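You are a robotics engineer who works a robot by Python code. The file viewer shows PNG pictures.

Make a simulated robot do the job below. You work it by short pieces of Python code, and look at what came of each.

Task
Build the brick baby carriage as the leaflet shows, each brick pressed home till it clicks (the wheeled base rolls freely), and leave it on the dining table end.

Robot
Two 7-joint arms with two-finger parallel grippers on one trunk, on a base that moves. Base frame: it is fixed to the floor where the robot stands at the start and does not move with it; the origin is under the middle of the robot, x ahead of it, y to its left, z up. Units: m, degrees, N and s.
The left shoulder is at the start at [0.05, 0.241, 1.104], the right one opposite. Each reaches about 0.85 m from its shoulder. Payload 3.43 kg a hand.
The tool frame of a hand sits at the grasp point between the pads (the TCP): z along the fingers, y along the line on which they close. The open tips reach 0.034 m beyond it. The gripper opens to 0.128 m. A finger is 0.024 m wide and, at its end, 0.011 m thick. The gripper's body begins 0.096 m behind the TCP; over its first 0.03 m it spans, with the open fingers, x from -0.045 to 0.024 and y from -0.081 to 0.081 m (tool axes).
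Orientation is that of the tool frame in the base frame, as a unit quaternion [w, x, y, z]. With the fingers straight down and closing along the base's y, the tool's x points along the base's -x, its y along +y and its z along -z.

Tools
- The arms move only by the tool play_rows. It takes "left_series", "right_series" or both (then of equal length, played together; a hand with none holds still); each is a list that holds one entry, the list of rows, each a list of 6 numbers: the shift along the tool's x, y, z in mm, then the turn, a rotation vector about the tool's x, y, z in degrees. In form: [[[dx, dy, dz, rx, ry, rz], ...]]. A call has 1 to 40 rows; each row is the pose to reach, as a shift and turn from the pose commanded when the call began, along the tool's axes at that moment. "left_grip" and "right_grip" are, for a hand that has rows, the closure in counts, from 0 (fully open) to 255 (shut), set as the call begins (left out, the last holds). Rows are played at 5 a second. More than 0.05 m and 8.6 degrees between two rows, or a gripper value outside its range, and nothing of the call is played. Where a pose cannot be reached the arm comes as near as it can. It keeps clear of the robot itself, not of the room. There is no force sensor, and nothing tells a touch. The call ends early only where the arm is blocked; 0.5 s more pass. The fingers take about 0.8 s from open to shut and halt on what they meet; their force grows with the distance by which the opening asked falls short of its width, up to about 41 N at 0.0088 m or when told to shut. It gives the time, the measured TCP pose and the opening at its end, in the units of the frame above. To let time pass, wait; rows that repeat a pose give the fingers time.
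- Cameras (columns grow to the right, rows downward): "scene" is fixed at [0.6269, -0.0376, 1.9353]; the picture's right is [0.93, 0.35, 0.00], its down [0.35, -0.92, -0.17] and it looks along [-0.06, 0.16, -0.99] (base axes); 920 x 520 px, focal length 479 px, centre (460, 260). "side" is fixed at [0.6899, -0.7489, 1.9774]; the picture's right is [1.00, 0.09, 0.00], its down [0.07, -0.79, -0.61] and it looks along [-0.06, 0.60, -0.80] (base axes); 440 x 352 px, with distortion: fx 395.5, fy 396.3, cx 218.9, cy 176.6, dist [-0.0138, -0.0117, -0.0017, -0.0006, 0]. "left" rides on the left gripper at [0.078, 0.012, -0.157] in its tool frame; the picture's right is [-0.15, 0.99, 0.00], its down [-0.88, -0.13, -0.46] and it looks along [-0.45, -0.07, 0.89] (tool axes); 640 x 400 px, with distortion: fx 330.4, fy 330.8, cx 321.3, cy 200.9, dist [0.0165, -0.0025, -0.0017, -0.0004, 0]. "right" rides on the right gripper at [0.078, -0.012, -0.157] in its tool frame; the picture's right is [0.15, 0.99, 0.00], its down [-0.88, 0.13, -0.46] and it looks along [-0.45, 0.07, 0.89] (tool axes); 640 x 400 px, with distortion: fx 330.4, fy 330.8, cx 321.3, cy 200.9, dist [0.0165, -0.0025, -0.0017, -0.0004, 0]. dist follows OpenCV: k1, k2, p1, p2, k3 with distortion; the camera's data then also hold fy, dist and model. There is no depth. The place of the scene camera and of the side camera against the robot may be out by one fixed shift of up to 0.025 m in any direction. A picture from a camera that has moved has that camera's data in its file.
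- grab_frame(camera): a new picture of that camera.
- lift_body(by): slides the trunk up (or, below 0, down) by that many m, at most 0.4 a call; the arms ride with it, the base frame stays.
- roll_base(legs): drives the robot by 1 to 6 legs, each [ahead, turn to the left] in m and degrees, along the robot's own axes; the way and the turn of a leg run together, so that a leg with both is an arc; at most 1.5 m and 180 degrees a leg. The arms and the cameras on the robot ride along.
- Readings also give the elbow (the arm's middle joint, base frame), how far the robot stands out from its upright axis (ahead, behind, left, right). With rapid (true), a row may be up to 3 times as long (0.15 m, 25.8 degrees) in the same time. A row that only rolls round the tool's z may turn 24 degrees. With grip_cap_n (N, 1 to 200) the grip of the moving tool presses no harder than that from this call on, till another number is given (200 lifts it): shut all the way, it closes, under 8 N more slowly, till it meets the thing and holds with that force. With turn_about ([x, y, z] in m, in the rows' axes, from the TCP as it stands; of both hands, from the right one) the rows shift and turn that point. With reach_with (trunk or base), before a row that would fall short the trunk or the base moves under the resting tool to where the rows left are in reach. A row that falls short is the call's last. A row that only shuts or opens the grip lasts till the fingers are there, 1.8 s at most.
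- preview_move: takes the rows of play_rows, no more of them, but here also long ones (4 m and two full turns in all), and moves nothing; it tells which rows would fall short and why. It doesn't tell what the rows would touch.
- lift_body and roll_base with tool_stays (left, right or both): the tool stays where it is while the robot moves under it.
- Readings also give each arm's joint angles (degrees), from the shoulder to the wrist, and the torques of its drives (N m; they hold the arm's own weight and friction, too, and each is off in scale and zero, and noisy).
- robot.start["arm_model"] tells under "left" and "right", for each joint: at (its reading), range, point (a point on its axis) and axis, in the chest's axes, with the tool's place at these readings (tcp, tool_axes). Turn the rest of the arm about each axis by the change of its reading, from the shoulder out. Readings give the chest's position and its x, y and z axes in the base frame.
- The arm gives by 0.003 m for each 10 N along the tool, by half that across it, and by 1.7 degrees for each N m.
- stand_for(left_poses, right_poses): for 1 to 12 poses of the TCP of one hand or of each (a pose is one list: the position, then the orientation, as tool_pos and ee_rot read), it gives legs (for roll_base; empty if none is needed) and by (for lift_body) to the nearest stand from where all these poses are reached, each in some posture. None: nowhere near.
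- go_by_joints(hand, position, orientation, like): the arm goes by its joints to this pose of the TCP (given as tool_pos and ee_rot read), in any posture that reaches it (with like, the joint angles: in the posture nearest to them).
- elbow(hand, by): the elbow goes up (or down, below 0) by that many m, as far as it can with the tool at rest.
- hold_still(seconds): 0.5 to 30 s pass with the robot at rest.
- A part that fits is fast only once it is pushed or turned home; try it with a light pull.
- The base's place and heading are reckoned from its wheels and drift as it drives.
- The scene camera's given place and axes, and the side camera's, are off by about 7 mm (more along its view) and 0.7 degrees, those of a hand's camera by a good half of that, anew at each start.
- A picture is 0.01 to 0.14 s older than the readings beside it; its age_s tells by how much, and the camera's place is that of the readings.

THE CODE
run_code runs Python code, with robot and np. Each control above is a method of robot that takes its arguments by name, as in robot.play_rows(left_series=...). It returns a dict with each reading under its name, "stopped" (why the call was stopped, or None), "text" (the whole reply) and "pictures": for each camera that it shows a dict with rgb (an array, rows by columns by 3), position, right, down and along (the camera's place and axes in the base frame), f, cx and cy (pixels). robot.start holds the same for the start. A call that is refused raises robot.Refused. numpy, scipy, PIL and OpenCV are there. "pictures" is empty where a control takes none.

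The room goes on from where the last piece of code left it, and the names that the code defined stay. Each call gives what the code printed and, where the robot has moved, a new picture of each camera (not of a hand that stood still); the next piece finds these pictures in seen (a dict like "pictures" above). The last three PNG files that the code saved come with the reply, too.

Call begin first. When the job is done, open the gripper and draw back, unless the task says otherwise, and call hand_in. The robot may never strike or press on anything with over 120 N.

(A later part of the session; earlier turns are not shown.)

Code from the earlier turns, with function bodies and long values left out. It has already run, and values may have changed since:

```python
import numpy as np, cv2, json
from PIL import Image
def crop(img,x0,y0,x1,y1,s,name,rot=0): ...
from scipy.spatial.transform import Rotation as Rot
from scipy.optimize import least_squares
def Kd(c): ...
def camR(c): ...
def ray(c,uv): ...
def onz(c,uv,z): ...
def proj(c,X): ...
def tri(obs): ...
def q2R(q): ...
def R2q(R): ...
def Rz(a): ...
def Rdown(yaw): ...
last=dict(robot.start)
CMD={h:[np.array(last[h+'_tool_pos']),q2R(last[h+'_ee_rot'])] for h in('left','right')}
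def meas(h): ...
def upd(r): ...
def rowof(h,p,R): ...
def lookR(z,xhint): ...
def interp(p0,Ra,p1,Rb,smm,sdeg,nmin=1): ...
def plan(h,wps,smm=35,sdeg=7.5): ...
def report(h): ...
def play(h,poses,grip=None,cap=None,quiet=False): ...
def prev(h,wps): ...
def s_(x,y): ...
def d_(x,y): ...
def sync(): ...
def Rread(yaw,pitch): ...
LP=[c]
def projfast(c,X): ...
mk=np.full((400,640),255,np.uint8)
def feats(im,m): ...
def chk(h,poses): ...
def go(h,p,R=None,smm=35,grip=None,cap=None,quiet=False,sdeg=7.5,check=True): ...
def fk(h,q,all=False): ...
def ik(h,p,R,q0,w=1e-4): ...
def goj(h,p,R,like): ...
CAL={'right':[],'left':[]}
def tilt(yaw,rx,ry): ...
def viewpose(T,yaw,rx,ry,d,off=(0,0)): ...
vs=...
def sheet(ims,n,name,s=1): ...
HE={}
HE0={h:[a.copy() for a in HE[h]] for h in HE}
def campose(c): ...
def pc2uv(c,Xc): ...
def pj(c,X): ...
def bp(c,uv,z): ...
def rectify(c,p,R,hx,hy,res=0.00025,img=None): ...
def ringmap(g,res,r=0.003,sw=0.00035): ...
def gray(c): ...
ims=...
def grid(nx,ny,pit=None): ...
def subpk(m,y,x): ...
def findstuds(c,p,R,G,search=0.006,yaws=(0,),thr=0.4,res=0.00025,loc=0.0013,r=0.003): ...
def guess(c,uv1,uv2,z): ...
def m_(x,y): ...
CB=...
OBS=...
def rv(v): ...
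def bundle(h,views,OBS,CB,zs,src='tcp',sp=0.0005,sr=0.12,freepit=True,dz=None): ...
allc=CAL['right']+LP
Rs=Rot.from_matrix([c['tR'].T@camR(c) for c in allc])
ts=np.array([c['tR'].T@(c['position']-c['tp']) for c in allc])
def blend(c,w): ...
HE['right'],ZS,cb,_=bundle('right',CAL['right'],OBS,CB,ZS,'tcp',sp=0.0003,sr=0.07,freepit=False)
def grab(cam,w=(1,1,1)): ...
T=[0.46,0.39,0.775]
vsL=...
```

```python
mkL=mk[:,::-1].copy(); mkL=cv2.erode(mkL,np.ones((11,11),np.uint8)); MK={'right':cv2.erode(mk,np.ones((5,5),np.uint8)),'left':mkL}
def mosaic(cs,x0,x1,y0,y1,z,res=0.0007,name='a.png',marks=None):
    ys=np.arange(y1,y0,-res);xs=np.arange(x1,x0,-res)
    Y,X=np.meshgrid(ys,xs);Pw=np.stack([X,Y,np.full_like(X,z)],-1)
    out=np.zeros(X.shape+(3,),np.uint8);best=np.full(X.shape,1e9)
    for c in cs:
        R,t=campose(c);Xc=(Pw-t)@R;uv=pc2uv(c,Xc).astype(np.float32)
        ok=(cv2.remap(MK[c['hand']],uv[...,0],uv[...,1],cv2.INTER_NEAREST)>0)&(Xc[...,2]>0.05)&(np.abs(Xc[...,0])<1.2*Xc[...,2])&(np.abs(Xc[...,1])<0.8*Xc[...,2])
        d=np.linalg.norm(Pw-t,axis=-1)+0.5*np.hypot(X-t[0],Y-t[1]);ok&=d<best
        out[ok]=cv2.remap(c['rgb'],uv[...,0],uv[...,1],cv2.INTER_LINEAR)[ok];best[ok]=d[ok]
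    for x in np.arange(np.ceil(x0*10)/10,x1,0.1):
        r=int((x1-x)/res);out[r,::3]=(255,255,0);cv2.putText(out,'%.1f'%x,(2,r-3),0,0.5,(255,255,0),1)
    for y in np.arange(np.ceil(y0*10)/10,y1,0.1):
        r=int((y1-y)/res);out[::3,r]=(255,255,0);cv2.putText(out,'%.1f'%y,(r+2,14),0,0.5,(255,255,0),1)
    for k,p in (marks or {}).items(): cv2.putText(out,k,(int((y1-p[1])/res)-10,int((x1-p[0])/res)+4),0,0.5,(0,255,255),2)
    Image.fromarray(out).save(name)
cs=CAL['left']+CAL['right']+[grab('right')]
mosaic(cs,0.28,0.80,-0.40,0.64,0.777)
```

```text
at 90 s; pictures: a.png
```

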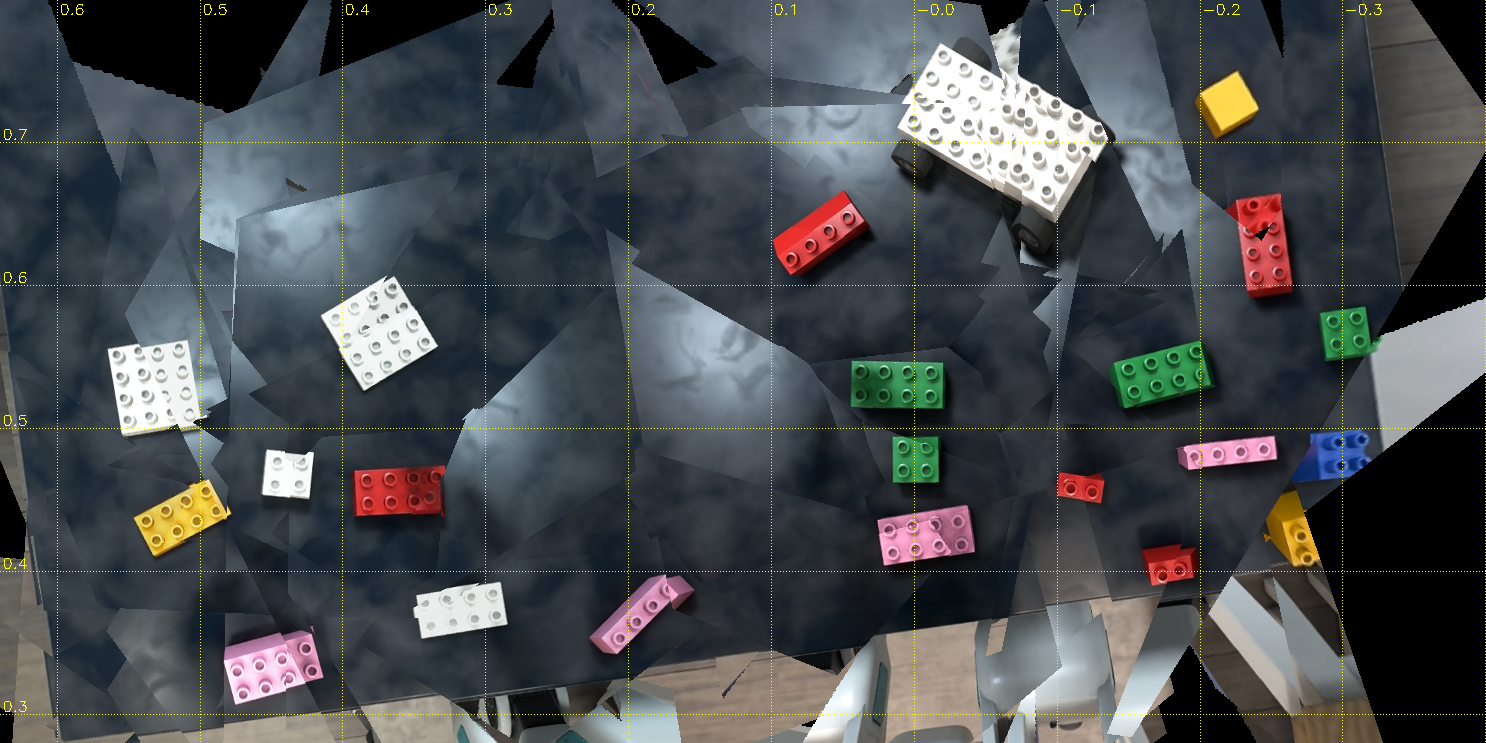

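```python
def mm_(c,r): return np.array([0.80-r*0.0007,0.64-c*0.0007])
def mg(cen,a,b):
    d=mm_(*b)-mm_(*a);return np.r_[mm_(*cen),np.degrees(np.arctan2(d[1],d[0]))]
HB,HP,HS=0.0192,0.0064,0.0036
ZT=ZS-HB-HS
# name: nx, ny, height, pose(x,y,yaw of the long axis)
B={'wA':[4,4,HP,mg((156,388),(109,349),(188,341))],'wB':[4,4,HP,mg((379,333),(322,316),(394,277))],
'yP':[4,2,HP,mg((182,518),(152,530),(211,501))],'w22':[2,2,HB,mg((288,474),(264,451),(313,452))],
'r1':[4,2,HB,mg((399,491),(355,492),(445,490))],'pA':[4,2,HB,mg((275,672),(240,683),(308,659))],
'wP':[4,2,HP,mg((461,610),(417,615),(504,604))],'p14a':[4,1,HB,mg((643,614),(619,638),(668,589))],
'slope':[4,1,HB,mg((819,238),(791,259),(848,217))],'g1':[4,2,HB,cb['g1']],'g22a':[2,2,HB,cb['g22']],'pB':[4,2,HB,cb['p']],
'g2':[4,2,HB,mg((1163,374),(1131,381),(1199,362))],'r12a':[2,1,HB,mg((1082,489),(1071,488),(1093,490))],'r12b':[2,1,HB,mg((1171,570),(1162,573),(1180,570))],
'p14b':[4,1,HB,mg((1229,453),(1196,457),(1263,450))],'r2':[4,2,HB,mg((1264,243),(1260,208),(1268,275))],'g22b':[2,2,HB,mg((1346,331),(1335,322),(1357,318))],
'blue':[2,2,HB,mg((1350,453),(1340,442),(1362,439))],'y22':[2,2,HB,mg((1310,540),(1340,442),(1362,439))],'tile':[2,2,HP,mg((1227,104),(1197,96),(1238,71))]}
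def fit2d(G,o):
    A=np.array([G[i][:2] for i,_,_,_ in o]);L=np.array([l[:2] for _,_,_,l in o])
    a,b=A-A.mean(0),L-L.mean(0);th=np.arctan2((a[:,0]*b[:,1]-a[:,1]*b[:,0]).sum(),(a*b).sum())
    Rm=Rz(np.degrees(th))[:2,:2];t=L.mean(0)-Rm@A.mean(0);e=A@Rm.T+t-L
    return t,np.degrees(th),np.sqrt((e**2).sum(1).mean()),np.sqrt((b*b).sum()/max((a*a).sum(),1e-12))
def locate(c,G,b,z,search=0.007,yaws=np.arange(-8,8.1,2),thr=0.4):
    o=findstuds(c,np.r_[b[:2],z],Rz(b[2]),G,search=search,yaws=yaws,thr=thr)
    if len(o)<2: return None,o,None
    t,th,e,sc=fit2d(G,o)
    return np.r_[b[:2]+Rz(b[2])[:2,:2]@t,b[2]+th],o,(round(e*1000,2),round(sc,3))
def vis(c,p,m=25):
    R,t=campose(c)
    if ((p-t)@R)[2]<0.05: return False
    u,v=pj(c,p);return m<u<640-m and 12<v<380 and MK[c['hand']][int(v),int(u)]>0
CBL={};OBSL=[];dz={}
for k in('r1','w22','wB','yP','wP','pA','wA'):
    nx,ny,hh,b=B[k];G=grid(nx,ny);z=ZT+hh+HS;est=[]
    for vi,c in enumerate(CAL['left']):
        if not vis(c,np.r_[b[:2],z]): continue
        bb,o,e=locate(c,G,b,z,thr=0.3)
        if bb is not None and len(o)>=0.74*len(G) and e[0]<0.5: est.append(bb);OBSL+=[(vi,k,i,uv) for i,uv,s,L in o]
    print(k,len(est),np.mean(est,0),np.std(est,0));CBL[k]=(G,np.median(est,0));dz[k]=hh-HB
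HE['left'],zl,cbl,_=bundle('left',CAL['left'],OBSL,CBL,ZS,'tcp',sp=0.0003,sr=0.07,freepit=False,dz=dz)
```

```text
r1 16 [  0.4565   0.3621 -86.9941] [0.0015 0.0012 0.1151]
w22 15 [  0.4691   0.44   -95.8339] [0.0015 0.0011 0.1345]
wB 11 [  0.5726   0.3735 -59.0288] [0.0014 0.0012 0.0631]
yP 5 [  0.4398   0.515  -62.2806] [0.0021 0.0004 0.0373]
wP 11 [  0.372    0.3157 -80.6304] [0.0017 0.0009 0.0856]
pA 6 [  0.332    0.4491 -74.8495] [0.0012 0.0012 0.0834]
wA 4 [  0.5244   0.5343 -80.2492] [0.0066 0.001  0.1907]
tcp cost 2024.7 px rms 1.057 drot deg [-0.21   -0.1285 -0.4912] +- [0.0293 0.0295 0.1378] dt [ 3.3404 -1.3088 -1.6664] +- [0.1517 0.2493 0.514 ] z 0.7828906243248378 0.5052533367504303 pitch 0.016 3.0
view rms mm [0.3858 1.4197 0.4055] deg [0.6824 0.0734 0.095 ]
at 90 s; pictures: none, as the robot has not moved
```

```python
CBL.pop('wA');OBSL=[o for o in OBSL if o[1]!='wA']
HE['left'],zl,cbl,_=bundle('left',CAL['left'],OBSL,CBL,ZS,'tcp',sp=0.0003,sr=0.07,freepit=False,dz=dz)
print(cbl)
for k in cbl: B[k][3]=cbl[k]
def grip(h,g,cap=None,n=1):
    return play(h,[(CMD[h][0],CMD[h][1])]*n,grip=g,cap=cap,quiet=True)
# look at the fingers from the side with the other hand's camera later; first own view at some openings
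go('left',[0.56,0.22,0.87],Rdown(7))
ims=[];GAP=[]
for g in(64,128,192,224,255):
    grip('left',g);robot.hold_still(seconds=0.5);c=grab('left');GAP.append((g,c['gap']));ims.append(c['rgb'][100:320,170:490])
print(GAP);sheet(ims,3,'a.png',1.6)
```

```text
tcp cost 90.7 px rms 0.068 drot deg [-0.2157 -0.0763 -0.1893] +- [0.0286 0.0292 0.1274] dt [ 3.0142 -0.9489 -1.9764] +- [0.1509 0.2395 0.4757] z 0.7832310850667288 0.4667848602568516 pitch 0.016 3.0
view rms mm [0.275  0.2893 0.3913] deg [0.0375 0.0395 0.0508]
{'r1': array([  0.456 ,   0.3628, -86.8374]), 'w22': array([  0.4685,   0.4412, -95.666 ]), 'wB': array([  0.5724,   0.3744, -58.8777]), 'yP': array([  0.4388,   0.5163, -62.1089]), 'wP': array([  0.3713,   0.3163, -80.4748]), 'pA': array([  0.3314,   0.4506, -74.714 ])}
Traceback (most recent call last):
  File "code27", line 9, in <module>
    go('left',[0.56,0.22,0.87],Rdown(7))
    ~~^^^^^^^^^^^^^^^^^^^^^^^^^^^^^^^^^^
  File "code14", line 9, in go
    if check: chk(h,ps)
              ~~~^^^^^^
  File "code14", line 6, in chk
    if 'every row is in reach' not in t: raise RuntimeError('preview: '+t)
                                         ^^^^^^^^^^^^^^^^^^^^^^^^^^^^^^^^^
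RuntimeError: preview: left hand would fall short: row 12 (row 12: joint 1, 2 at its end (1 is at the shoulder); short by 0.013 m and 6.0 degrees; another posture of the arm reaches the last pose; with reach_with the robot looks for a place from which the rows are in reach)
at 90 s; pictures: scene, side
```

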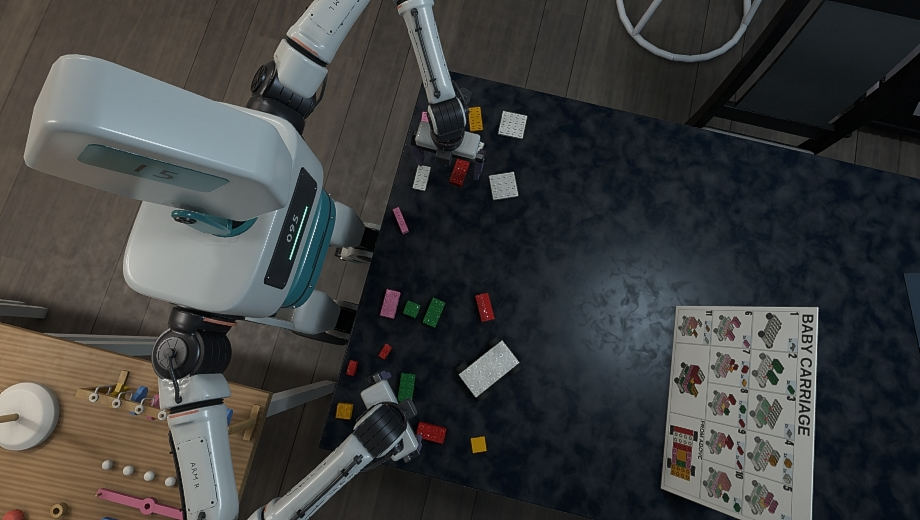

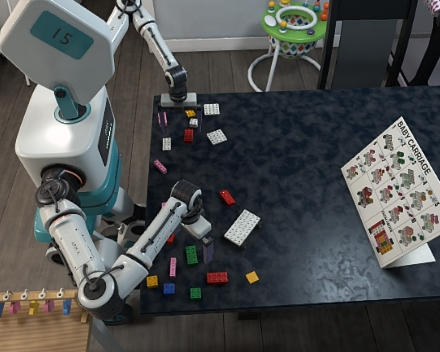

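```python
tp=np.array([0.52,0.38,1.05])
for q0 in([97,46,88,110,-97,-95,-63],[97,46,-88,110,97,-95,63],[97,46,88,110,97,95,63],[97,46,-88,110,-97,95,63]):
    q,e=ik('left',tp,Rdown(7.5),q0);print(np.round(q),e,fk('left',q,True)[2][3])
print(last['left_joint angles'])
```

```text
[ 152.  -21.  145.   99. -146.  -71.  -38.] 0.001393447773062859 [0.3116 0.1824 1.3692]
[ 108.   58.  -82.  100.  104. -111.   45.] 3.150018660360902e-06 [0.2877 0.5348 1.1743]
[152. -21. 145.  99.  34.  71. 142.] 0.0014258493761776059 [0.3115 0.1824 1.3692]
[ 104.   57.  -77.  100.  -78.  113. -134.] 2.3395859031007046e-05 [0.2921 0.5344 1.1648]
[-44.7, 122.3, 29.6, 128.9, 96.4, -61.2, -33.0]
at 90 s; pictures: none, as the robot has not moved
```

```python
go('left',[0.50,0.46,1.05],Rdown(7.5))
tp=np.array([0.52,0.40,1.02])
q,e=ik('left',tp,Rdown(7.5),[100,52,-82,100,104,-105,45]);print(q,e)
qn=np.array(last['left_joint angles'])
for s in np.linspace(0,1,9):
    p,R,pts=fk('left',qn+(q-qn)*s,True);print(np.round(p,3),np.round(pts[3],3),np.round(R[:,2],2))
```

```text
left pos [0.5012 0.4598 1.0517] err mm [ 1.2 -0.2  1.7] rot err [0.11 0.01 0.3 ] gap 0.1281 J [-22.0, 126.6, 27.8, 96.3, 123.5, -87.5, 21.7] t 93.2
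[ 102.951    61.3355  -81.2491  101.2803  100.4584 -108.3558   42.1529] 8.203677116728188e-07
[0.501 0.461 1.051] [0.206 0.517 1.289] [-0. -0. -1.]
[0.46  0.518 1.055] [0.151 0.536 1.267] [ 0.04 -0.03 -1.  ]
[0.429 0.546 1.037] [0.114 0.552 1.227] [ 0.08 -0.11 -0.99]
[0.417 0.546 1.009] [0.103 0.564 1.181] [ 0.09 -0.2  -0.97]
[0.426 0.526 0.984] [0.115 0.572 1.139] [ 0.08 -0.29 -0.95]
[0.449 0.492 0.97 ] [0.147 0.574 1.111] [ 0.05 -0.32 -0.94]
[0.476 0.454 0.973] [0.192 0.571 1.103] [ 0.01 -0.29 -0.96]
[0.501 0.421 0.99 ] [0.238 0.562 1.12 ] [-0.01 -0.19 -0.98]
[0.52 0.4  1.02] [0.275 0.545 1.158] [-0.  0. -1.]
at 93 s; pictures: scene, left, side
```

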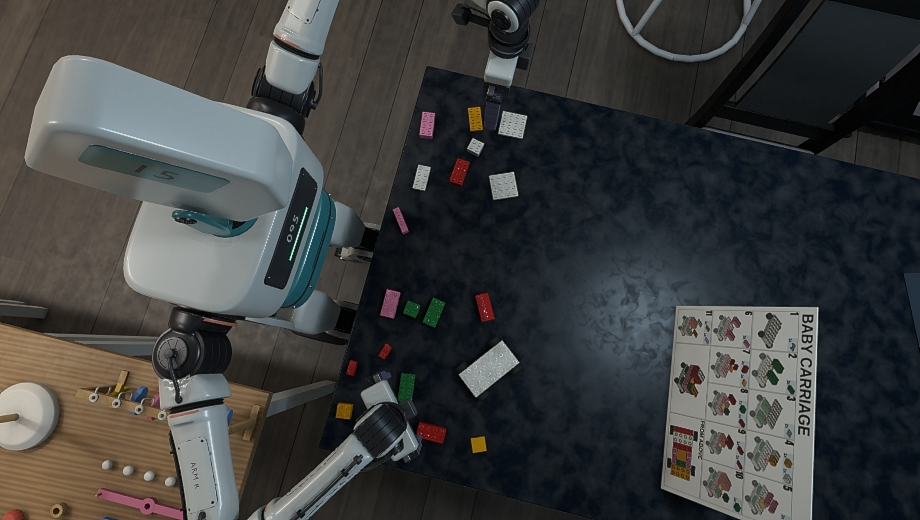

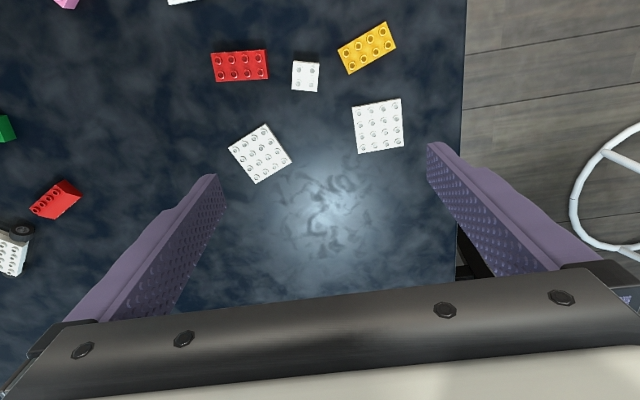

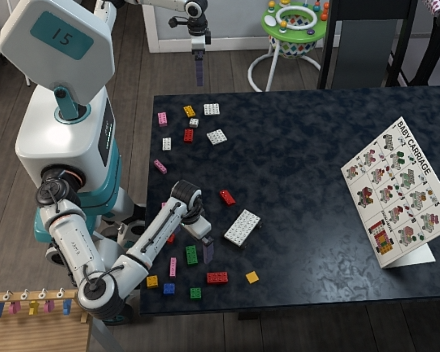

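```python
goj('left',tp,Rdown(7.5),q)
go('left',[0.56,0.22,0.87],Rdown(7))
ims=[];GAP=[];FC=[]
for g in(64,128,160,192,224,255):
    grip('left',g);robot.hold_still(seconds=0.5);c=grab('left');GAP.append((g,c['gap']));ims.append(c['rgb'][120:320,190:470]);FC.append(c)
print(GAP);sheet(ims,3,'a.png',1.8)
```

```text
None
left pos [0.5198 0.4007 1.0192] err mm [-0.2  0.7 -0.8] rot err [-0.09 -0.35  0.18] gap 0.1281 J [101.8, 61.3, -79.6, 101.1, 99.9, -108.9, 42.3] t 97.9
left pos [0.5591 0.2202 0.8702] err mm [-0.9  0.2  0.2] rot err [ 0.14 -0.34  0.22] gap 0.1281 J [87.7, 36.8, -89.1, 102.8, 87.9, -90.0, 65.9] t 99.8
[(64, 0.0963), (128, 0.0642), (160, 0.0483), (192, 0.032), (224, 0.0159), (255, 0.0)]
at 107 s; pictures: scene, left, side, a.png
```

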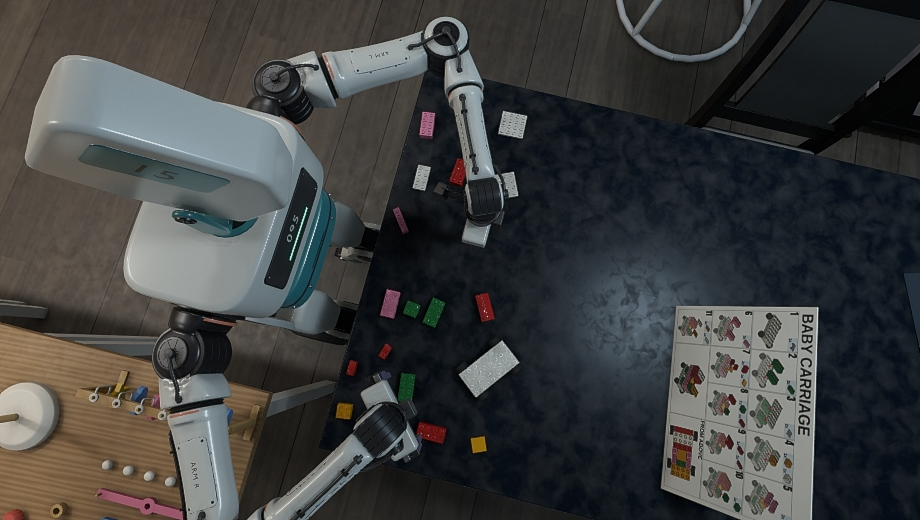

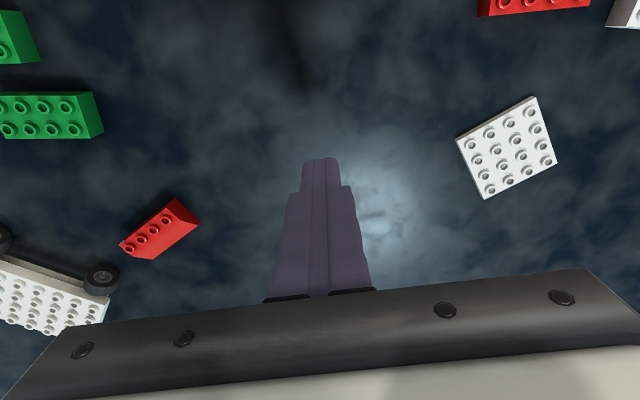

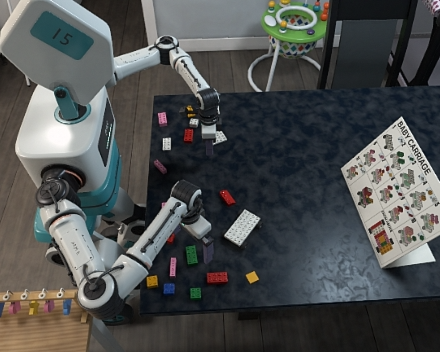

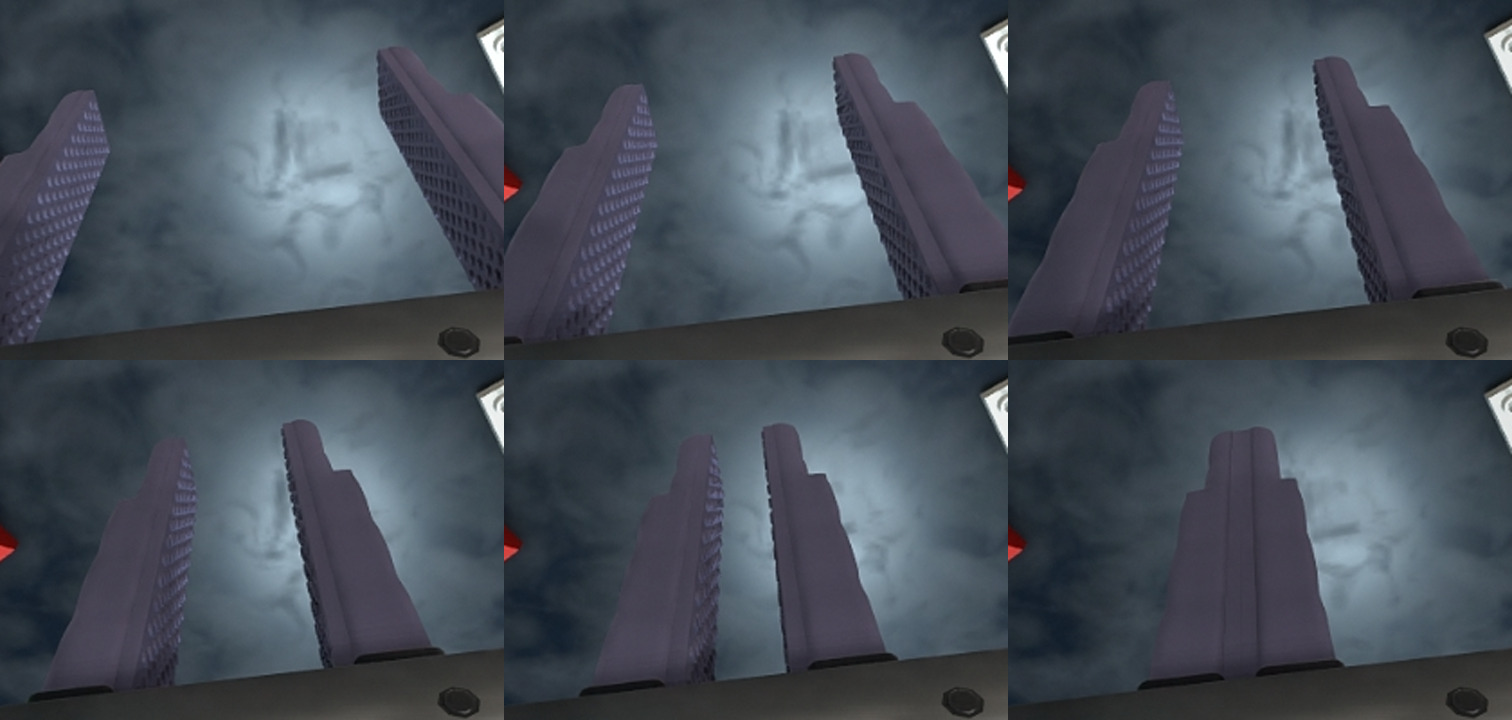

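```python
def g4(w): return int(round(255-w/0.505))
def camshift(c,G,b,z):
    """translation of the camera that makes the known studs fit"""
    bb,o,e=locate(c,G,b,z,search=0.004,yaws=(0,),thr=0.3)
    X=np.array([Rz(b[2])@G[i]+np.r_[b[:2],z] for i,_,_,_ in o]);uv=np.array([x[1] for x in o])
    s=least_squares(lambda t:(pj(c,X-t*1e-3)-uv).ravel(),np.zeros(3));return s.x
go('left',[0.55,0.27,0.81],Rdown(7))
for z in(0.800,0.798,0.796,0.795,0.794,0.793,0.792,0.791,0.790):
    go('left',[0.55,0.27,z],smm=3,quiet=True,check=False);robot.hold_still(seconds=0.5);c=grab('left',(0,0,1))
    print(z,c['tp0'][2],np.round(camshift(c,grid(4,4),B['wB'][3],ZT+HP+HS),2),last['left_joint torques'])
go('left',[0.55,0.27,0.86],smm=20)
```

```text
left pos [0.5496 0.269  0.8091] err mm [-0.4 -1.  -0.9] rot err [ 0.01 -0.11 -0.23] gap 0.0 J [82.4, 44.5, -93.2, 104.3, 82.5, -83.1, 59.7] t 108.4
0.8 0.8003 [ 1.35 -0.14  0.24] [11.52, -0.04, 6.64, -0.08, -0.07, -0.13, 0.06]
0.798 0.7981 [ 1.37 -0.19  0.16] [11.56, -0.06, 6.52, 0.02, -0.12, -0.05, 0.0]
0.796 0.7959 [ 1.33 -0.27  0.18] [11.65, 0.05, 6.38, 0.06, -0.11, -0.03, 0.03]
0.795 0.7955 [ 1.37 -0.25  0.07] [11.47, -0.03, 6.43, 0.08, -0.13, -0.02, 0.02]
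0.794 0.7951 [ 1.32 -0.31  0.06] [11.52, 0.0, 6.39, 0.04, -0.11, -0.04, 0.01]
0.793 0.7948 [ 1.23 -0.05  0.9 ] [10.6, -0.05, 5.89, -0.1, -0.08, -0.03, 0.08]
0.792 0.7948 [ 1.26 -0.03  1.84] [9.72, 0.02, 5.38, -0.19, -0.23, 0.16, -0.01]
0.791 0.7948 [ 1.27 -0.04  2.81] [9.06, -0.19, 4.93, -0.41, -0.29, 0.26, -0.01]
0.79 0.7948 [ 1.29 -0.03  3.78] [8.39, -0.37, 4.43, -0.53, -0.4, 0.39, 0.0]
left pos [0.5493 0.2695 0.8606] err mm [-0.7 -0.5  0.6] rot err [ 0.12 -0.11 -0.23] gap 0.0 J [85.5, 45.0, -89.5, 105.5, 86.1, -88.3, 59.9] t 119.0
at 119 s; pictures: scene, left, side
```

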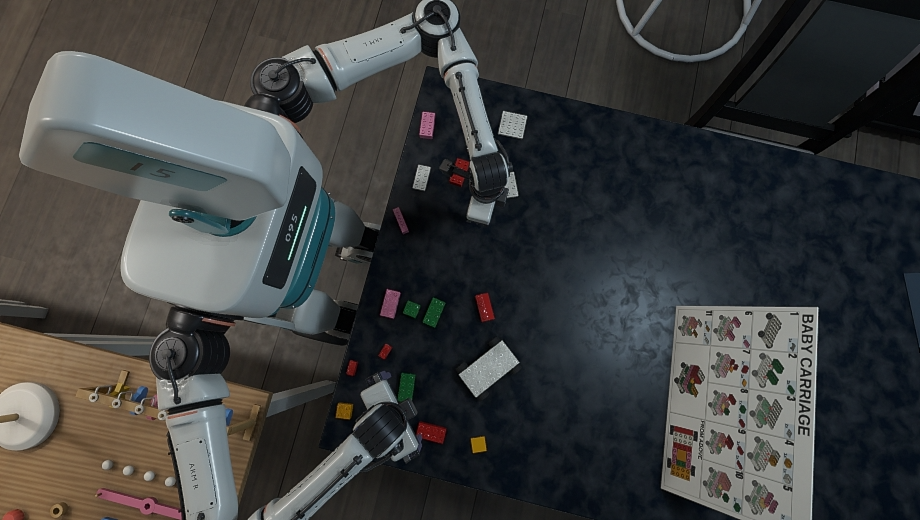

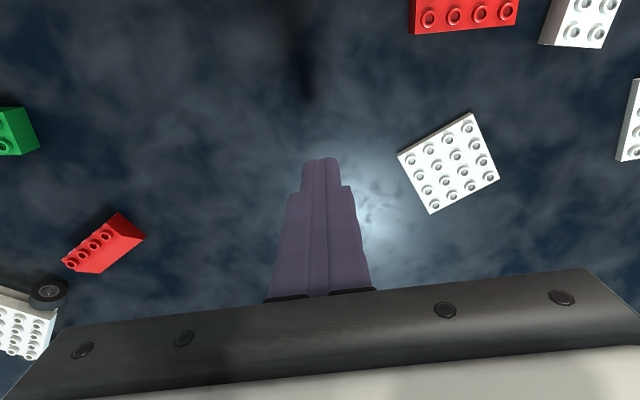

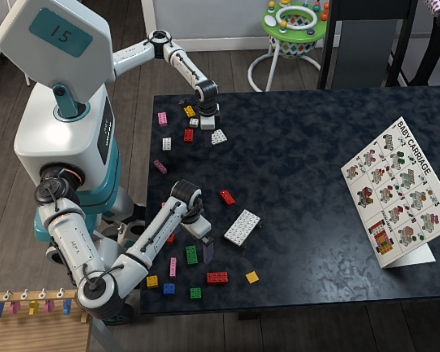

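```python
ZT=0.760;HS=0.0038;TIP=0.034;HD=7.5
def uv2w(u,v): return np.array([0.131,0.0175])+Rz(HD)[:2,:2]@[u,v]
def nearyaw(y,pref,per=180): return y+per*np.round((pref-y)/per)
def yawof(R): return np.degrees(np.arctan2(-R[0,1],R[1,1]))
def settle(t=0.5): upd(robot.hold_still(seconds=t))
CW=(0.15,0.15,1.0)
def overlay(c,sets,box=None,s=4):
    im=c['rgb'];allp=np.vstack([u for u,col in sets if len(u)])
    if box is None:
        x0,y0=np.maximum(allp.min(0)-35,0).astype(int);x1,y1=np.minimum(allp.max(0)+35,[640,400]).astype(int)
    else: x0,y0,x1,y1=box
    o=cv2.resize(im[y0:y1,x0:x1],None,fx=s,fy=s,interpolation=cv2.INTER_CUBIC)
    for u,col in sets:
        for p in u: cv2.drawMarker(o,(int(round((p[0]+0.5-x0)*s-0.5)),int(round((p[1]+0.5-y0)*s-0.5))),col,cv2.MARKER_CROSS,7,1)
    return o
def hover(h,k,axis,pref,off=(0,0),hz=0.022,extra=14,zsafe=0.86,n=2):
    nx,ny,hh,b=B[k];wid=(nx if axis==0 else ny)*16
    G=grid(nx,ny);z=ZT+hh+HS
    for it in range(n):
        b=B[k][3];yaw=nearyaw(b[2]+90*axis-90,pref);R=Rdown(yaw)
        p=np.r_[b[:2]+Rz(b[2])[:2,:2]@off,ZT+HB+HS+TIP+hz]
        if it==0:
            zs=max(zsafe,CMD[h][0][2]) if CMD[h][0][2]<0.9 else zsafe
            ps=plan(h,[(np.r_[CMD[h][0][:2],max(zs,CMD[h][0][2])],None),(np.r_[p[:2],zs],R),(p,R,15)]);chk(h,ps);play(h,ps,grip=g4(wid+extra),quiet=True)
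        else: go(h,p,R,quiet=True,check=False)
        settle();c=grab(h,CW)
        bb,o,e=locate(c,G,b,z,search=0.007 if it==0 else 0.003,yaws=np.arange(-8,8.1,2) if it==0 else (0,),thr=0.3)
        print(k,'found',bb,len(o),'/',len(G),e,'moved',np.round((bb-b)*[1000,1000,1],2))
        if len(o)<0.74*len(G) or e[0]>0.4: raise RuntimeError('bad fit')
        B[k][3]=bb
    b=B[k][3];yaw=nearyaw(b[2]+90*axis-90,pref)
    Image.fromarray(overlay(c,[(np.array([x[1] for x in o]),(255,255,0))],box=(200,90,440,240),s=3)).save('a.png')
    return np.r_[b[:2]+Rz(b[2])[:2,:2]@off],Rdown(yaw),wid
HELD={}
def inhand(h,c=None,show=False):
    H_=HELD[h];c=c or grab(h,CW);G=H_['G']
    p=c['tp']+c['tR']@H_['p'];R=c['tR']@H_['R']
    o=findstuds(c,p,R,G,search=0.003,yaws=(-2,0,2),thr=0.25)
    t,th,e,sc=fit2d(G,o)
    return H_['p']+H_['R']@np.r_[t,0],H_['R']@Rz(th),len(o),round(e*1000,2),round(sc,4),c,o
def take(h,k,xy,R,tipz,lift=0.035,cap=200):
    nx,ny,hh,b=B[k];p=np.r_[xy,ZT+TIP+tipz]
    play(h,plan(h,[(p+[0,0,0.012],R,12),(p,R,4)]),quiet=True)
    grip(h,255,cap=cap,n=1);settle()
    HELD[h]=dict(k=k,G=grid(nx,ny),p=R.T@(np.r_[b[:2],ZT+hh+HS]-p),R=R.T@Rz(b[2]),tipz=tipz,hh=hh,gap=last[h+'_finger_gap'])
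    play(h,plan(h,[(p+[0,0,0.006],R,3),(p+[0,0,lift],R,15)]),quiet=True);settle()
    p1,R1,n,e,sc,c,o=inhand(h)
    print('held',k,'gap',HELD[h]['gap'],last[h+'_finger_gap'],'tool xyz mm',np.round(p1*1000,2),'exp',np.round(HELD[h]['p']*1000,2),'yaw',round(np.degrees(np.arctan2(R1[1,0],R1[0,0])),2),n,e,'scale',sc)
    HELD[h]['p'],HELD[h]['R']=p1,R1
    Image.fromarray(overlay(c,[(np.array([x[1] for x in o]),(255,255,0))],box=(200,90,440,240),s=3)).save('a.png')
def setdown(h,xy,yaw,zsafe=0.86,extra=12):
    H_=HELD[h];k=H_['k'];R=Rdown(yaw);p=np.r_[xy-(R@H_['p'])[:2],ZT+TIP+H_['tipz']+0.0002]
    ps=plan(h,[(np.r_[CMD[h][0][:2],zsafe],None),(np.r_[p[:2],zsafe],R),(p+[0,0,0.008],R,15),(p,R,3)]);chk(h,ps);play(h,ps,quiet=True)
    settle();grip(h,g4(H_['gap']*1000+extra+2));settle()
    play(h,plan(h,[(p+[0,0,0.01],R,5),(np.r_[p[:2],ZT+HB+HS+TIP+0.022],R,15)]),quiet=True);settle()
    Rb=R@H_['R'];b=np.r_[xy,np.degrees(np.arctan2(Rb[1,0],Rb[0,0]))];c=grab(h,CW)
    bb,o,e=locate(c,H_['G'],b,ZT+H_['hh']+HS,thr=0.3);print('set',k,bb,len(o),e,'off',np.round((bb-b)*[1000,1000,1],2));B[k][3]=bb
    HELD.pop(h)
xy,R,wid=hover('left','r1',0,0)
```

```text
r1 found [  0.456    0.3624 -86.9918] 8 / 8 (np.float64(0.13), np.float64(1.006)) moved [ 0.   -0.44 -0.15]
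r1 found [  0.4559   0.3621 -87.1547] 8 / 8 (np.float64(0.12), np.float64(1.005)) moved [-0.1  -0.31 -0.16]
at 123 s; pictures: scene, left, side, a.png
```

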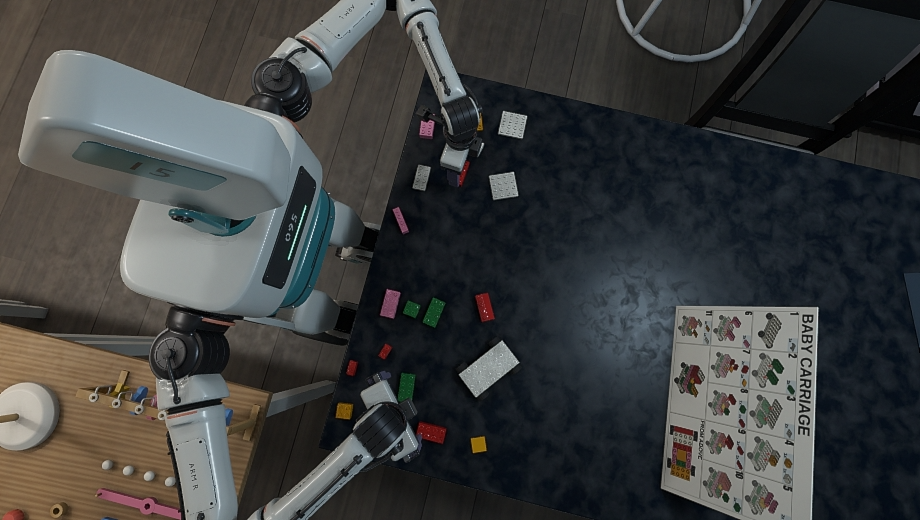

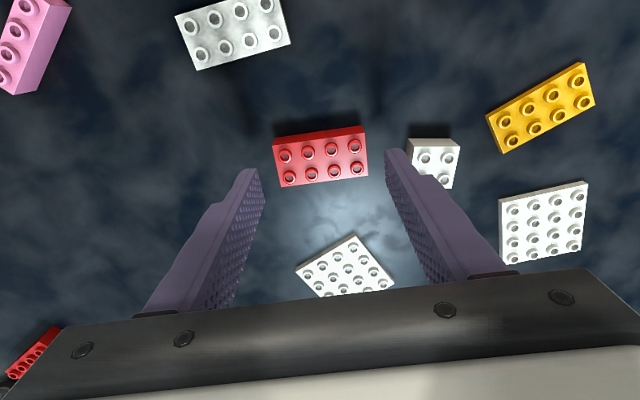

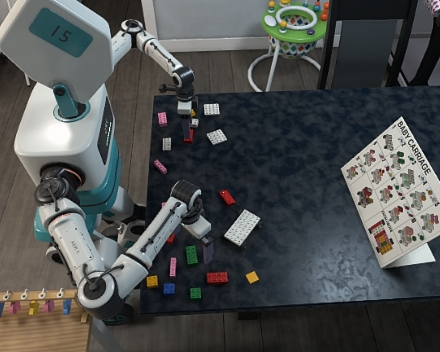

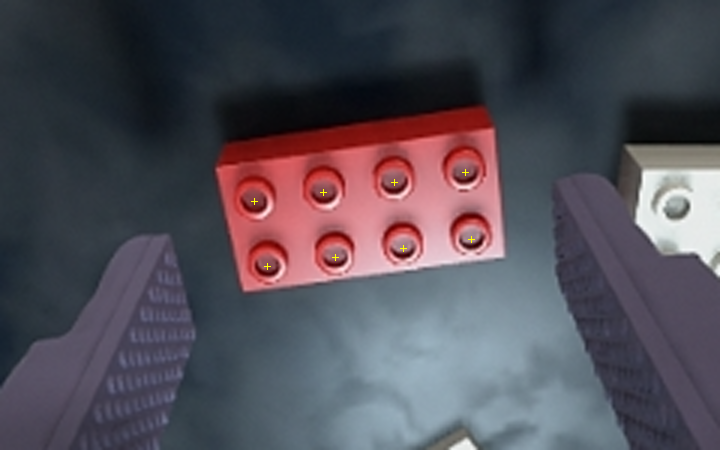

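```python
take('left','r1',xy,R,0.007)
```

```text
held r1 gap 0.0623 0.0623 tool xyz mm [ 0.17  0.16 18.  ] exp [ 0.  0. 18.] yaw -90.37 7 0.06 scale 1.0018
at 128 s; pictures: scene, left, side, a.png
```

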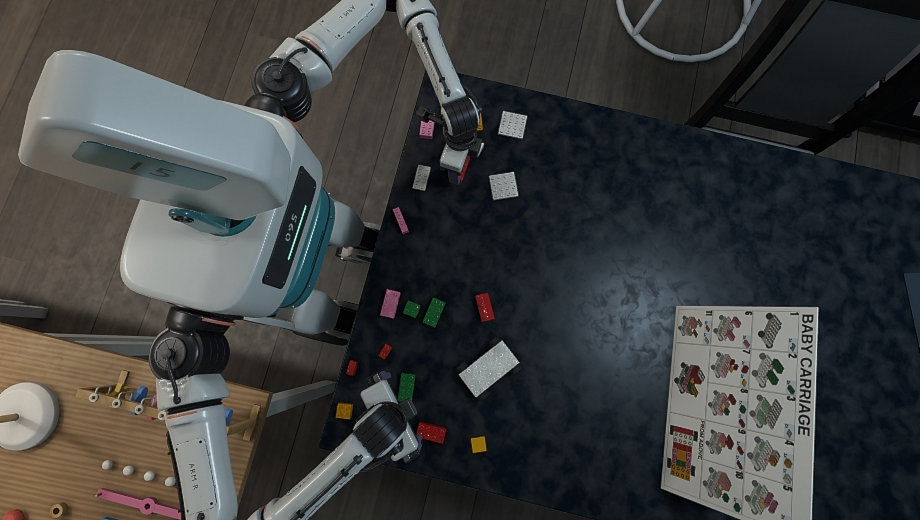

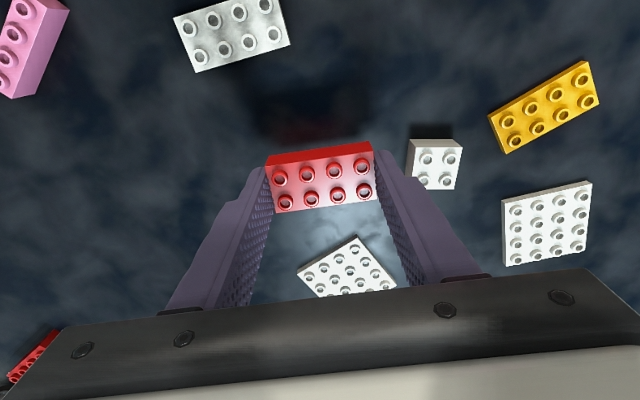

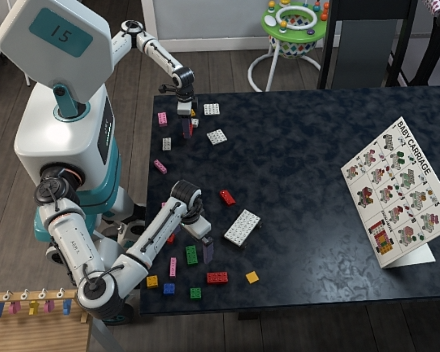

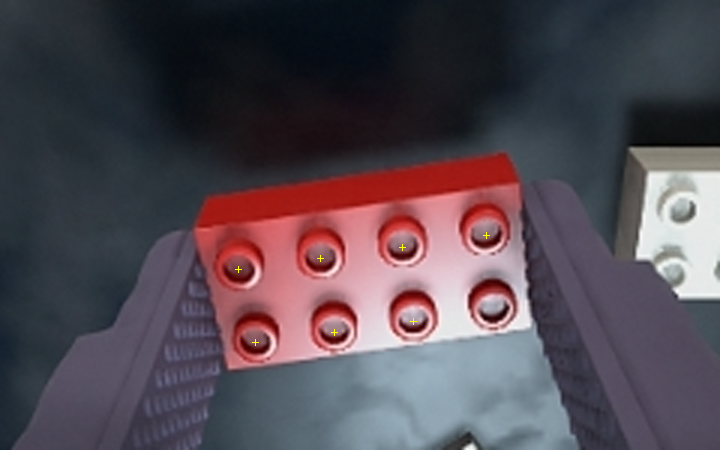

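```python
setdown('left',uv2w(0.34,0.145),HD)
xy,R,wid=hover('left','p14a',0,40); take('left','p14a',xy,R,0.007); setdown('left',uv2w(0.252,0.145),HD)
xy,R,wid=hover('left','pA',0,10); take('left','pA',xy,R,0.007); setdown('left',uv2w(0.295,0.145),HD)
xy,R,wid=hover('left','w22',0,0); take('left','w22',xy,R,0.007); setdown('left',uv2w(0.335,0.228),HD)
```

```text
set r1 [  0.4493   0.206  -82.2989] 8 (np.float64(0.07), np.float64(1.001)) off [ 0.11  0.32 -0.17]
p14a found [  0.3672   0.1925 -44.9514] 4 / 4 (np.float64(0.03), np.float64(1.001)) moved [-2.95  2.55  0.05]
p14a found [  0.3671   0.1925 -44.922 ] 4 / 4 (np.float64(0.05), np.float64(1.002)) moved [-0.13  0.07  0.03]
held p14a gap 0.0622 0.0622 tool xyz mm [ 0.17  0.11 18.  ] exp [ 0.  0. 18.] yaw -90.01 4 0.06 scale 0.9984
set p14a [  0.3623   0.1937 -82.6271] 4 (np.float64(0.06), np.float64(1.002)) off [ 0.42 -0.49 -0.13]
Traceback (most recent call last):
  File "code34", line 4, in <module>
    xy,R,wid=hover('left','pA',0,10); take('left','pA',xy,R,0.007); setdown('left',uv2w(0.295,0.145),HD)
             ~~~~~^^^^^^^^^^^^^^^^^^
  File "code32", line 25, in hover
    ps=plan(h,[(np.r_[CMD[h][0][:2],max(zs,CMD[h][0][2])],None),(np.r_[p[:2],zs],R),(p,R,15)]);chk(h,ps);play(h,ps,grip=g4(wid+extra),quiet=True)
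                                                                                               ~~~^^^^^^
  File "code14", line 6, in chk
    if 'every row is in reach' not in t: raise RuntimeError('preview: '+t)
                                         ^^^^^^^^^^^^^^^^^^^^^^^^^^^^^^^^^
RuntimeError: preview: left hand would fall short: row 2, 3, 4, 5, 6, 7, 8, 9, 10, 11 (row 2: joint 4 at its end (1 is at the shoulder); short by 0.032 m and 1.0 degrees; another posture of the arm reaches the last pose; with reach_with the robot looks for a place from which the rows are in reach)
at 150 s; pictures: scene, left, side, a.png
```

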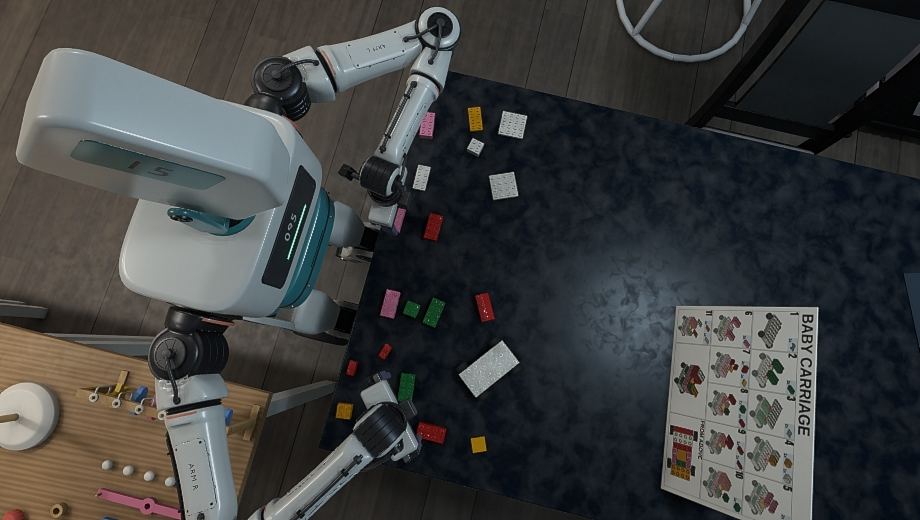

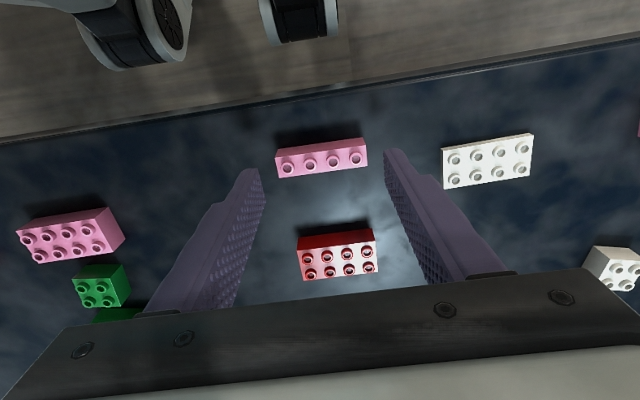

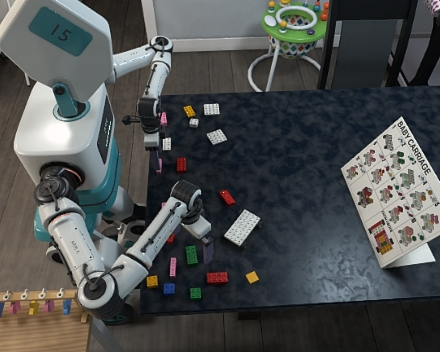

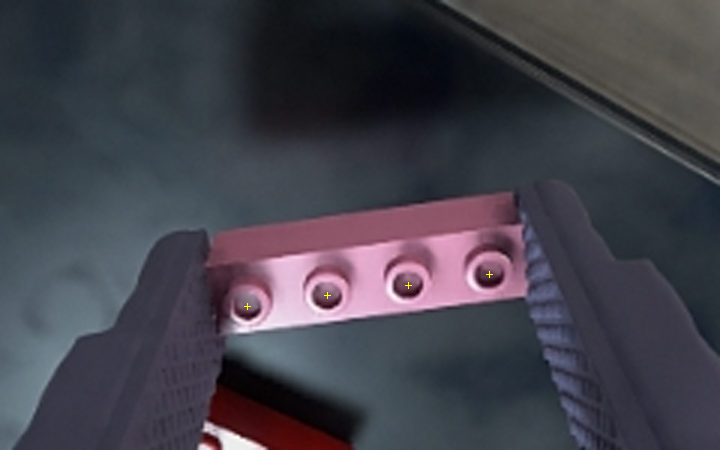

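```python
SH={'left':uv2w(0.05,0.241),'right':uv2w(0.05,-0.241)}
def route(h,p,R,zs,smm=35,down=15):
    p0,Ra=CMD[h];p=np.array(p,float);out=[]
    a=np.r_[p0[:2],max(zs,p0[2]) if p0[2]<zs+0.05 else p0[2]];b=np.r_[p[:2],max(zs,p[2])]
    if a[2]>p0[2]+1e-4: out+=interp(p0,Ra,a,Ra,25,7.5)
    y0=yawof(Ra);y1=yawof(R);lo=-170 if h=='left' else -100
    y0=(y0-lo)%360+lo;y1=(y1-lo)%360+lo
    s=SH[h];ra,rb=np.linalg.norm(a[:2]-s),np.linalg.norm(b[:2]-s)
    n=int(max(1,np.ceil(np.linalg.norm(b-a)*1000/(smm*0.85)),np.ceil(abs(y1-y0)/7.5)))
    for i in range(1,n+1):
        f=i/n;q=a+(b-a)*f;d=q[:2]-s;r=np.linalg.norm(d);rm=min(0.28,ra+(rb-ra)*f+0.03*np.sin(np.pi*f))
        if r<rm: q[:2]=s+d*rm/r
        out.append((q,Rdown(y0+(y1-y0)*f) if i<n else R))
    if b[2]>p[2]+1e-4: out+=interp(b,R,p,R,down,7.5)
    return out
def hover(h,k,axis,pref,off=(0,0),hz=0.022,extra=14,zsafe=0.86,n=2):
    nx,ny,hh,b=B[k];wid=(nx if axis==0 else ny)*16
    G=grid(nx,ny);z=ZT+hh+HS
    for it in range(n):
        b=B[k][3];yaw=nearyaw(b[2]+90*axis-90,pref);R=Rdown(yaw)
        p=np.r_[b[:2]+Rz(b[2])[:2,:2]@off,ZT+HB+HS+TIP+hz]
        if it==0:
            ps=route(h,p,R,zsafe);chk(h,ps);play(h,ps,grip=g4(wid+extra),quiet=True)
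        else: go(h,p,R,quiet=True,check=False)
        settle();c=grab(h,CW)
        bb,o,e=locate(c,G,b,z,search=0.007 if it==0 else 0.003,yaws=np.arange(-8,8.1,2) if it==0 else (0,),thr=0.3)
        print(k,'found',bb,len(o),'/',len(G),float(e[0]),float(e[1]),'moved',np.round((bb-b)*[1000,1000,1],2))
        Image.fromarray(overlay(c,[(np.array([x[1] for x in o]),(255,255,0))],box=(200,90,440,240),s=3)).save('a.png')
        if len(o)<0.74*len(G) or e[0]>0.4 or (len(G)==16 and len(o)<13): raise RuntimeError('bad fit')
        B[k][3]=bb
    b=B[k][3];yaw=nearyaw(b[2]+90*axis-90,pref)
    return np.r_[b[:2]+Rz(b[2])[:2,:2]@off],Rdown(yaw),wid
def setdown(h,xy,yaw,zsafe=0.86,extra=12):
    H_=HELD[h];k=H_['k'];R=Rdown(yaw);p=np.r_[xy-(R@H_['p'])[:2],ZT+TIP+H_['tipz']+0.0002]
    ps=route(h,p+[0,0,0.008],R,zsafe);ps+=interp(p+[0,0,0.008],R,p,R,3,7.5);chk(h,ps);play(h,ps,quiet=True)
    settle();grip(h,g4(H_['gap']*1000+extra+2));settle()
    play(h,plan(h,[(p+[0,0,0.01],R,5),(np.r_[p[:2],ZT+HB+HS+TIP+0.022],R,15)]),quiet=True);settle()
    Rb=R@H_['R'];b=np.r_[xy,np.degrees(np.arctan2(Rb[1,0],Rb[0,0]))];c=grab(h,CW)
    bb,o,e=locate(c,H_['G'],b,ZT+H_['hh']+HS,thr=0.3);print('set',k,bb,len(o),float(e[0]),'off',np.round((bb-b)*[1000,1000,1],2));B[k][3]=bb
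    HELD.pop(h)
xy,R,wid=hover('left','pA',0,10); take('left','pA',xy,R,0.007); setdown('left',uv2w(0.295,0.145),HD)
xy,R,wid=hover('left','w22',0,0); take('left','w22',xy,R,0.007); setdown('left',uv2w(0.335,0.228),HD)
xy,R,wid=hover('left','yP',0,20)
```

```text
pA found [  0.3322   0.4508 -74.4429] 8 / 8 0.08 1.004 moved [0.8  0.25 0.27]
pA found [  0.3319   0.4505 -74.5832] 8 / 8 0.07 1.003 moved [-0.3  -0.3  -0.14]
held pA gap 0.062 0.062 tool xyz mm [ 0.35  0.07 18.  ] exp [ 0.  0. 18.] yaw -89.97 8 0.11 scale 1.0052
set pA [  0.4048   0.2001 -82.6207] 8 0.06 off [ 0.22  0.32 -0.09]
w22 found [  0.4685   0.4411 -95.797 ] 4 / 4 0.1 1.008 moved [-0.05 -0.09 -0.13]
w22 found [  0.4684   0.441  -95.5339] 4 / 4 0.09 1.008 moved [-0.1  -0.13  0.26]
held w22 gap 0.03 0.03 tool xyz mm [ 0.08  0.11 18.  ] exp [ 0.  0. 18.] yaw -89.77 4 0.09 scale 1.0031
set w22 [  0.4335   0.2875 -82.814 ] 4 0.05 off [ 0.08  0.21 -0.09]
yP found [  0.4387   0.5165 -61.8769] 8 / 8 0.05 1.002 moved [-0.09  0.2   0.23]
yP found [  0.4387   0.5164 -61.9786] 8 / 8 0.07 1.002 moved [-0.01 -0.01 -0.1 ]
at 187 s; pictures: scene, left, side, a.png
```

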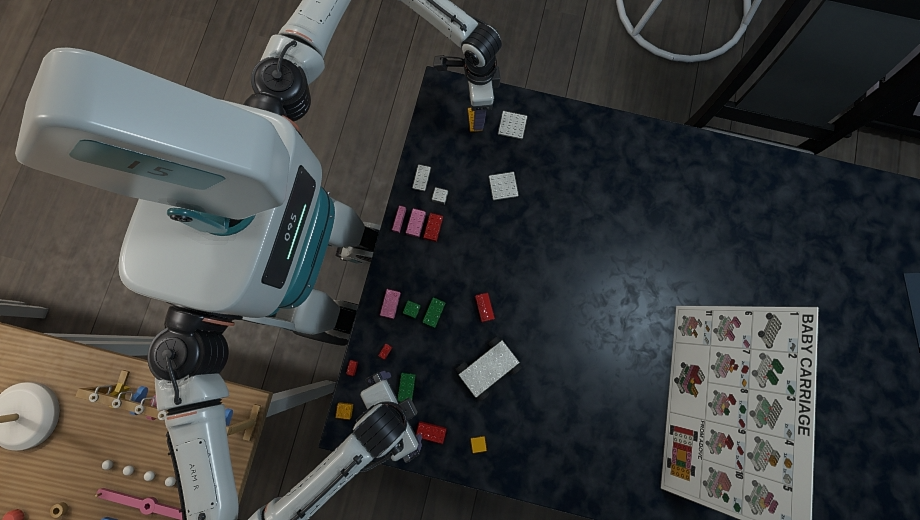

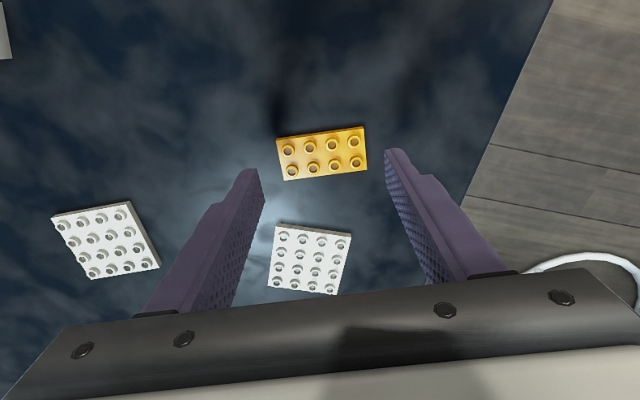

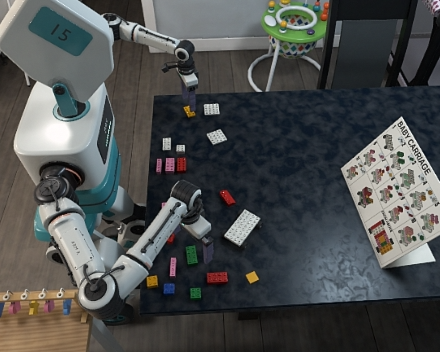

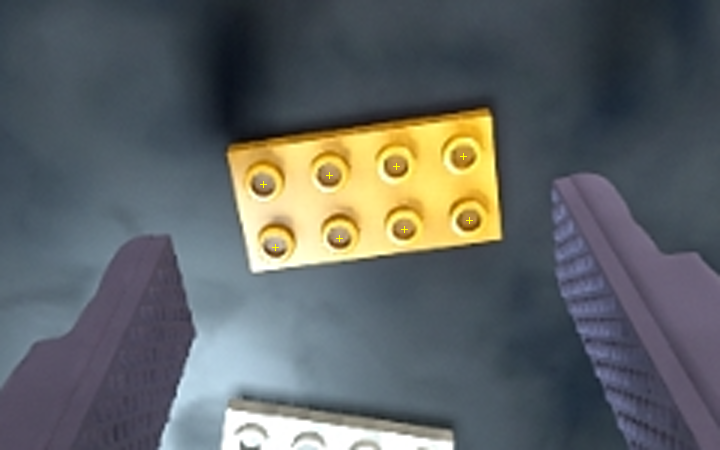

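```python
take('left','yP',xy,R,0.001); Image.open('a.png').save('b.png')
setdown('left',uv2w(0.385,0.145),HD)
xy,R,wid=hover('left','wB',0,30)
```

```text
held yP gap 0.0627 0.0627 tool xyz mm [-0.22  0.05 24.8 ] exp [ 0.   0.  24.8] yaw -89.95 8 0.15 scale 1.0052
set yP [  0.4938   0.211  -82.8493] 8 0.12 off [ 0.07 -0.5  -0.3 ]
wB found [  0.5719   0.3746 -58.6104] 16 / 16 0.07 1.002 moved [-0.44  0.18  0.27]
wB found [  0.5717   0.3747 -58.7663] 16 / 16 0.06 1.001 moved [-0.23  0.1  -0.16]
at 204 s; pictures: scene, left, side, b.png, a.png
```

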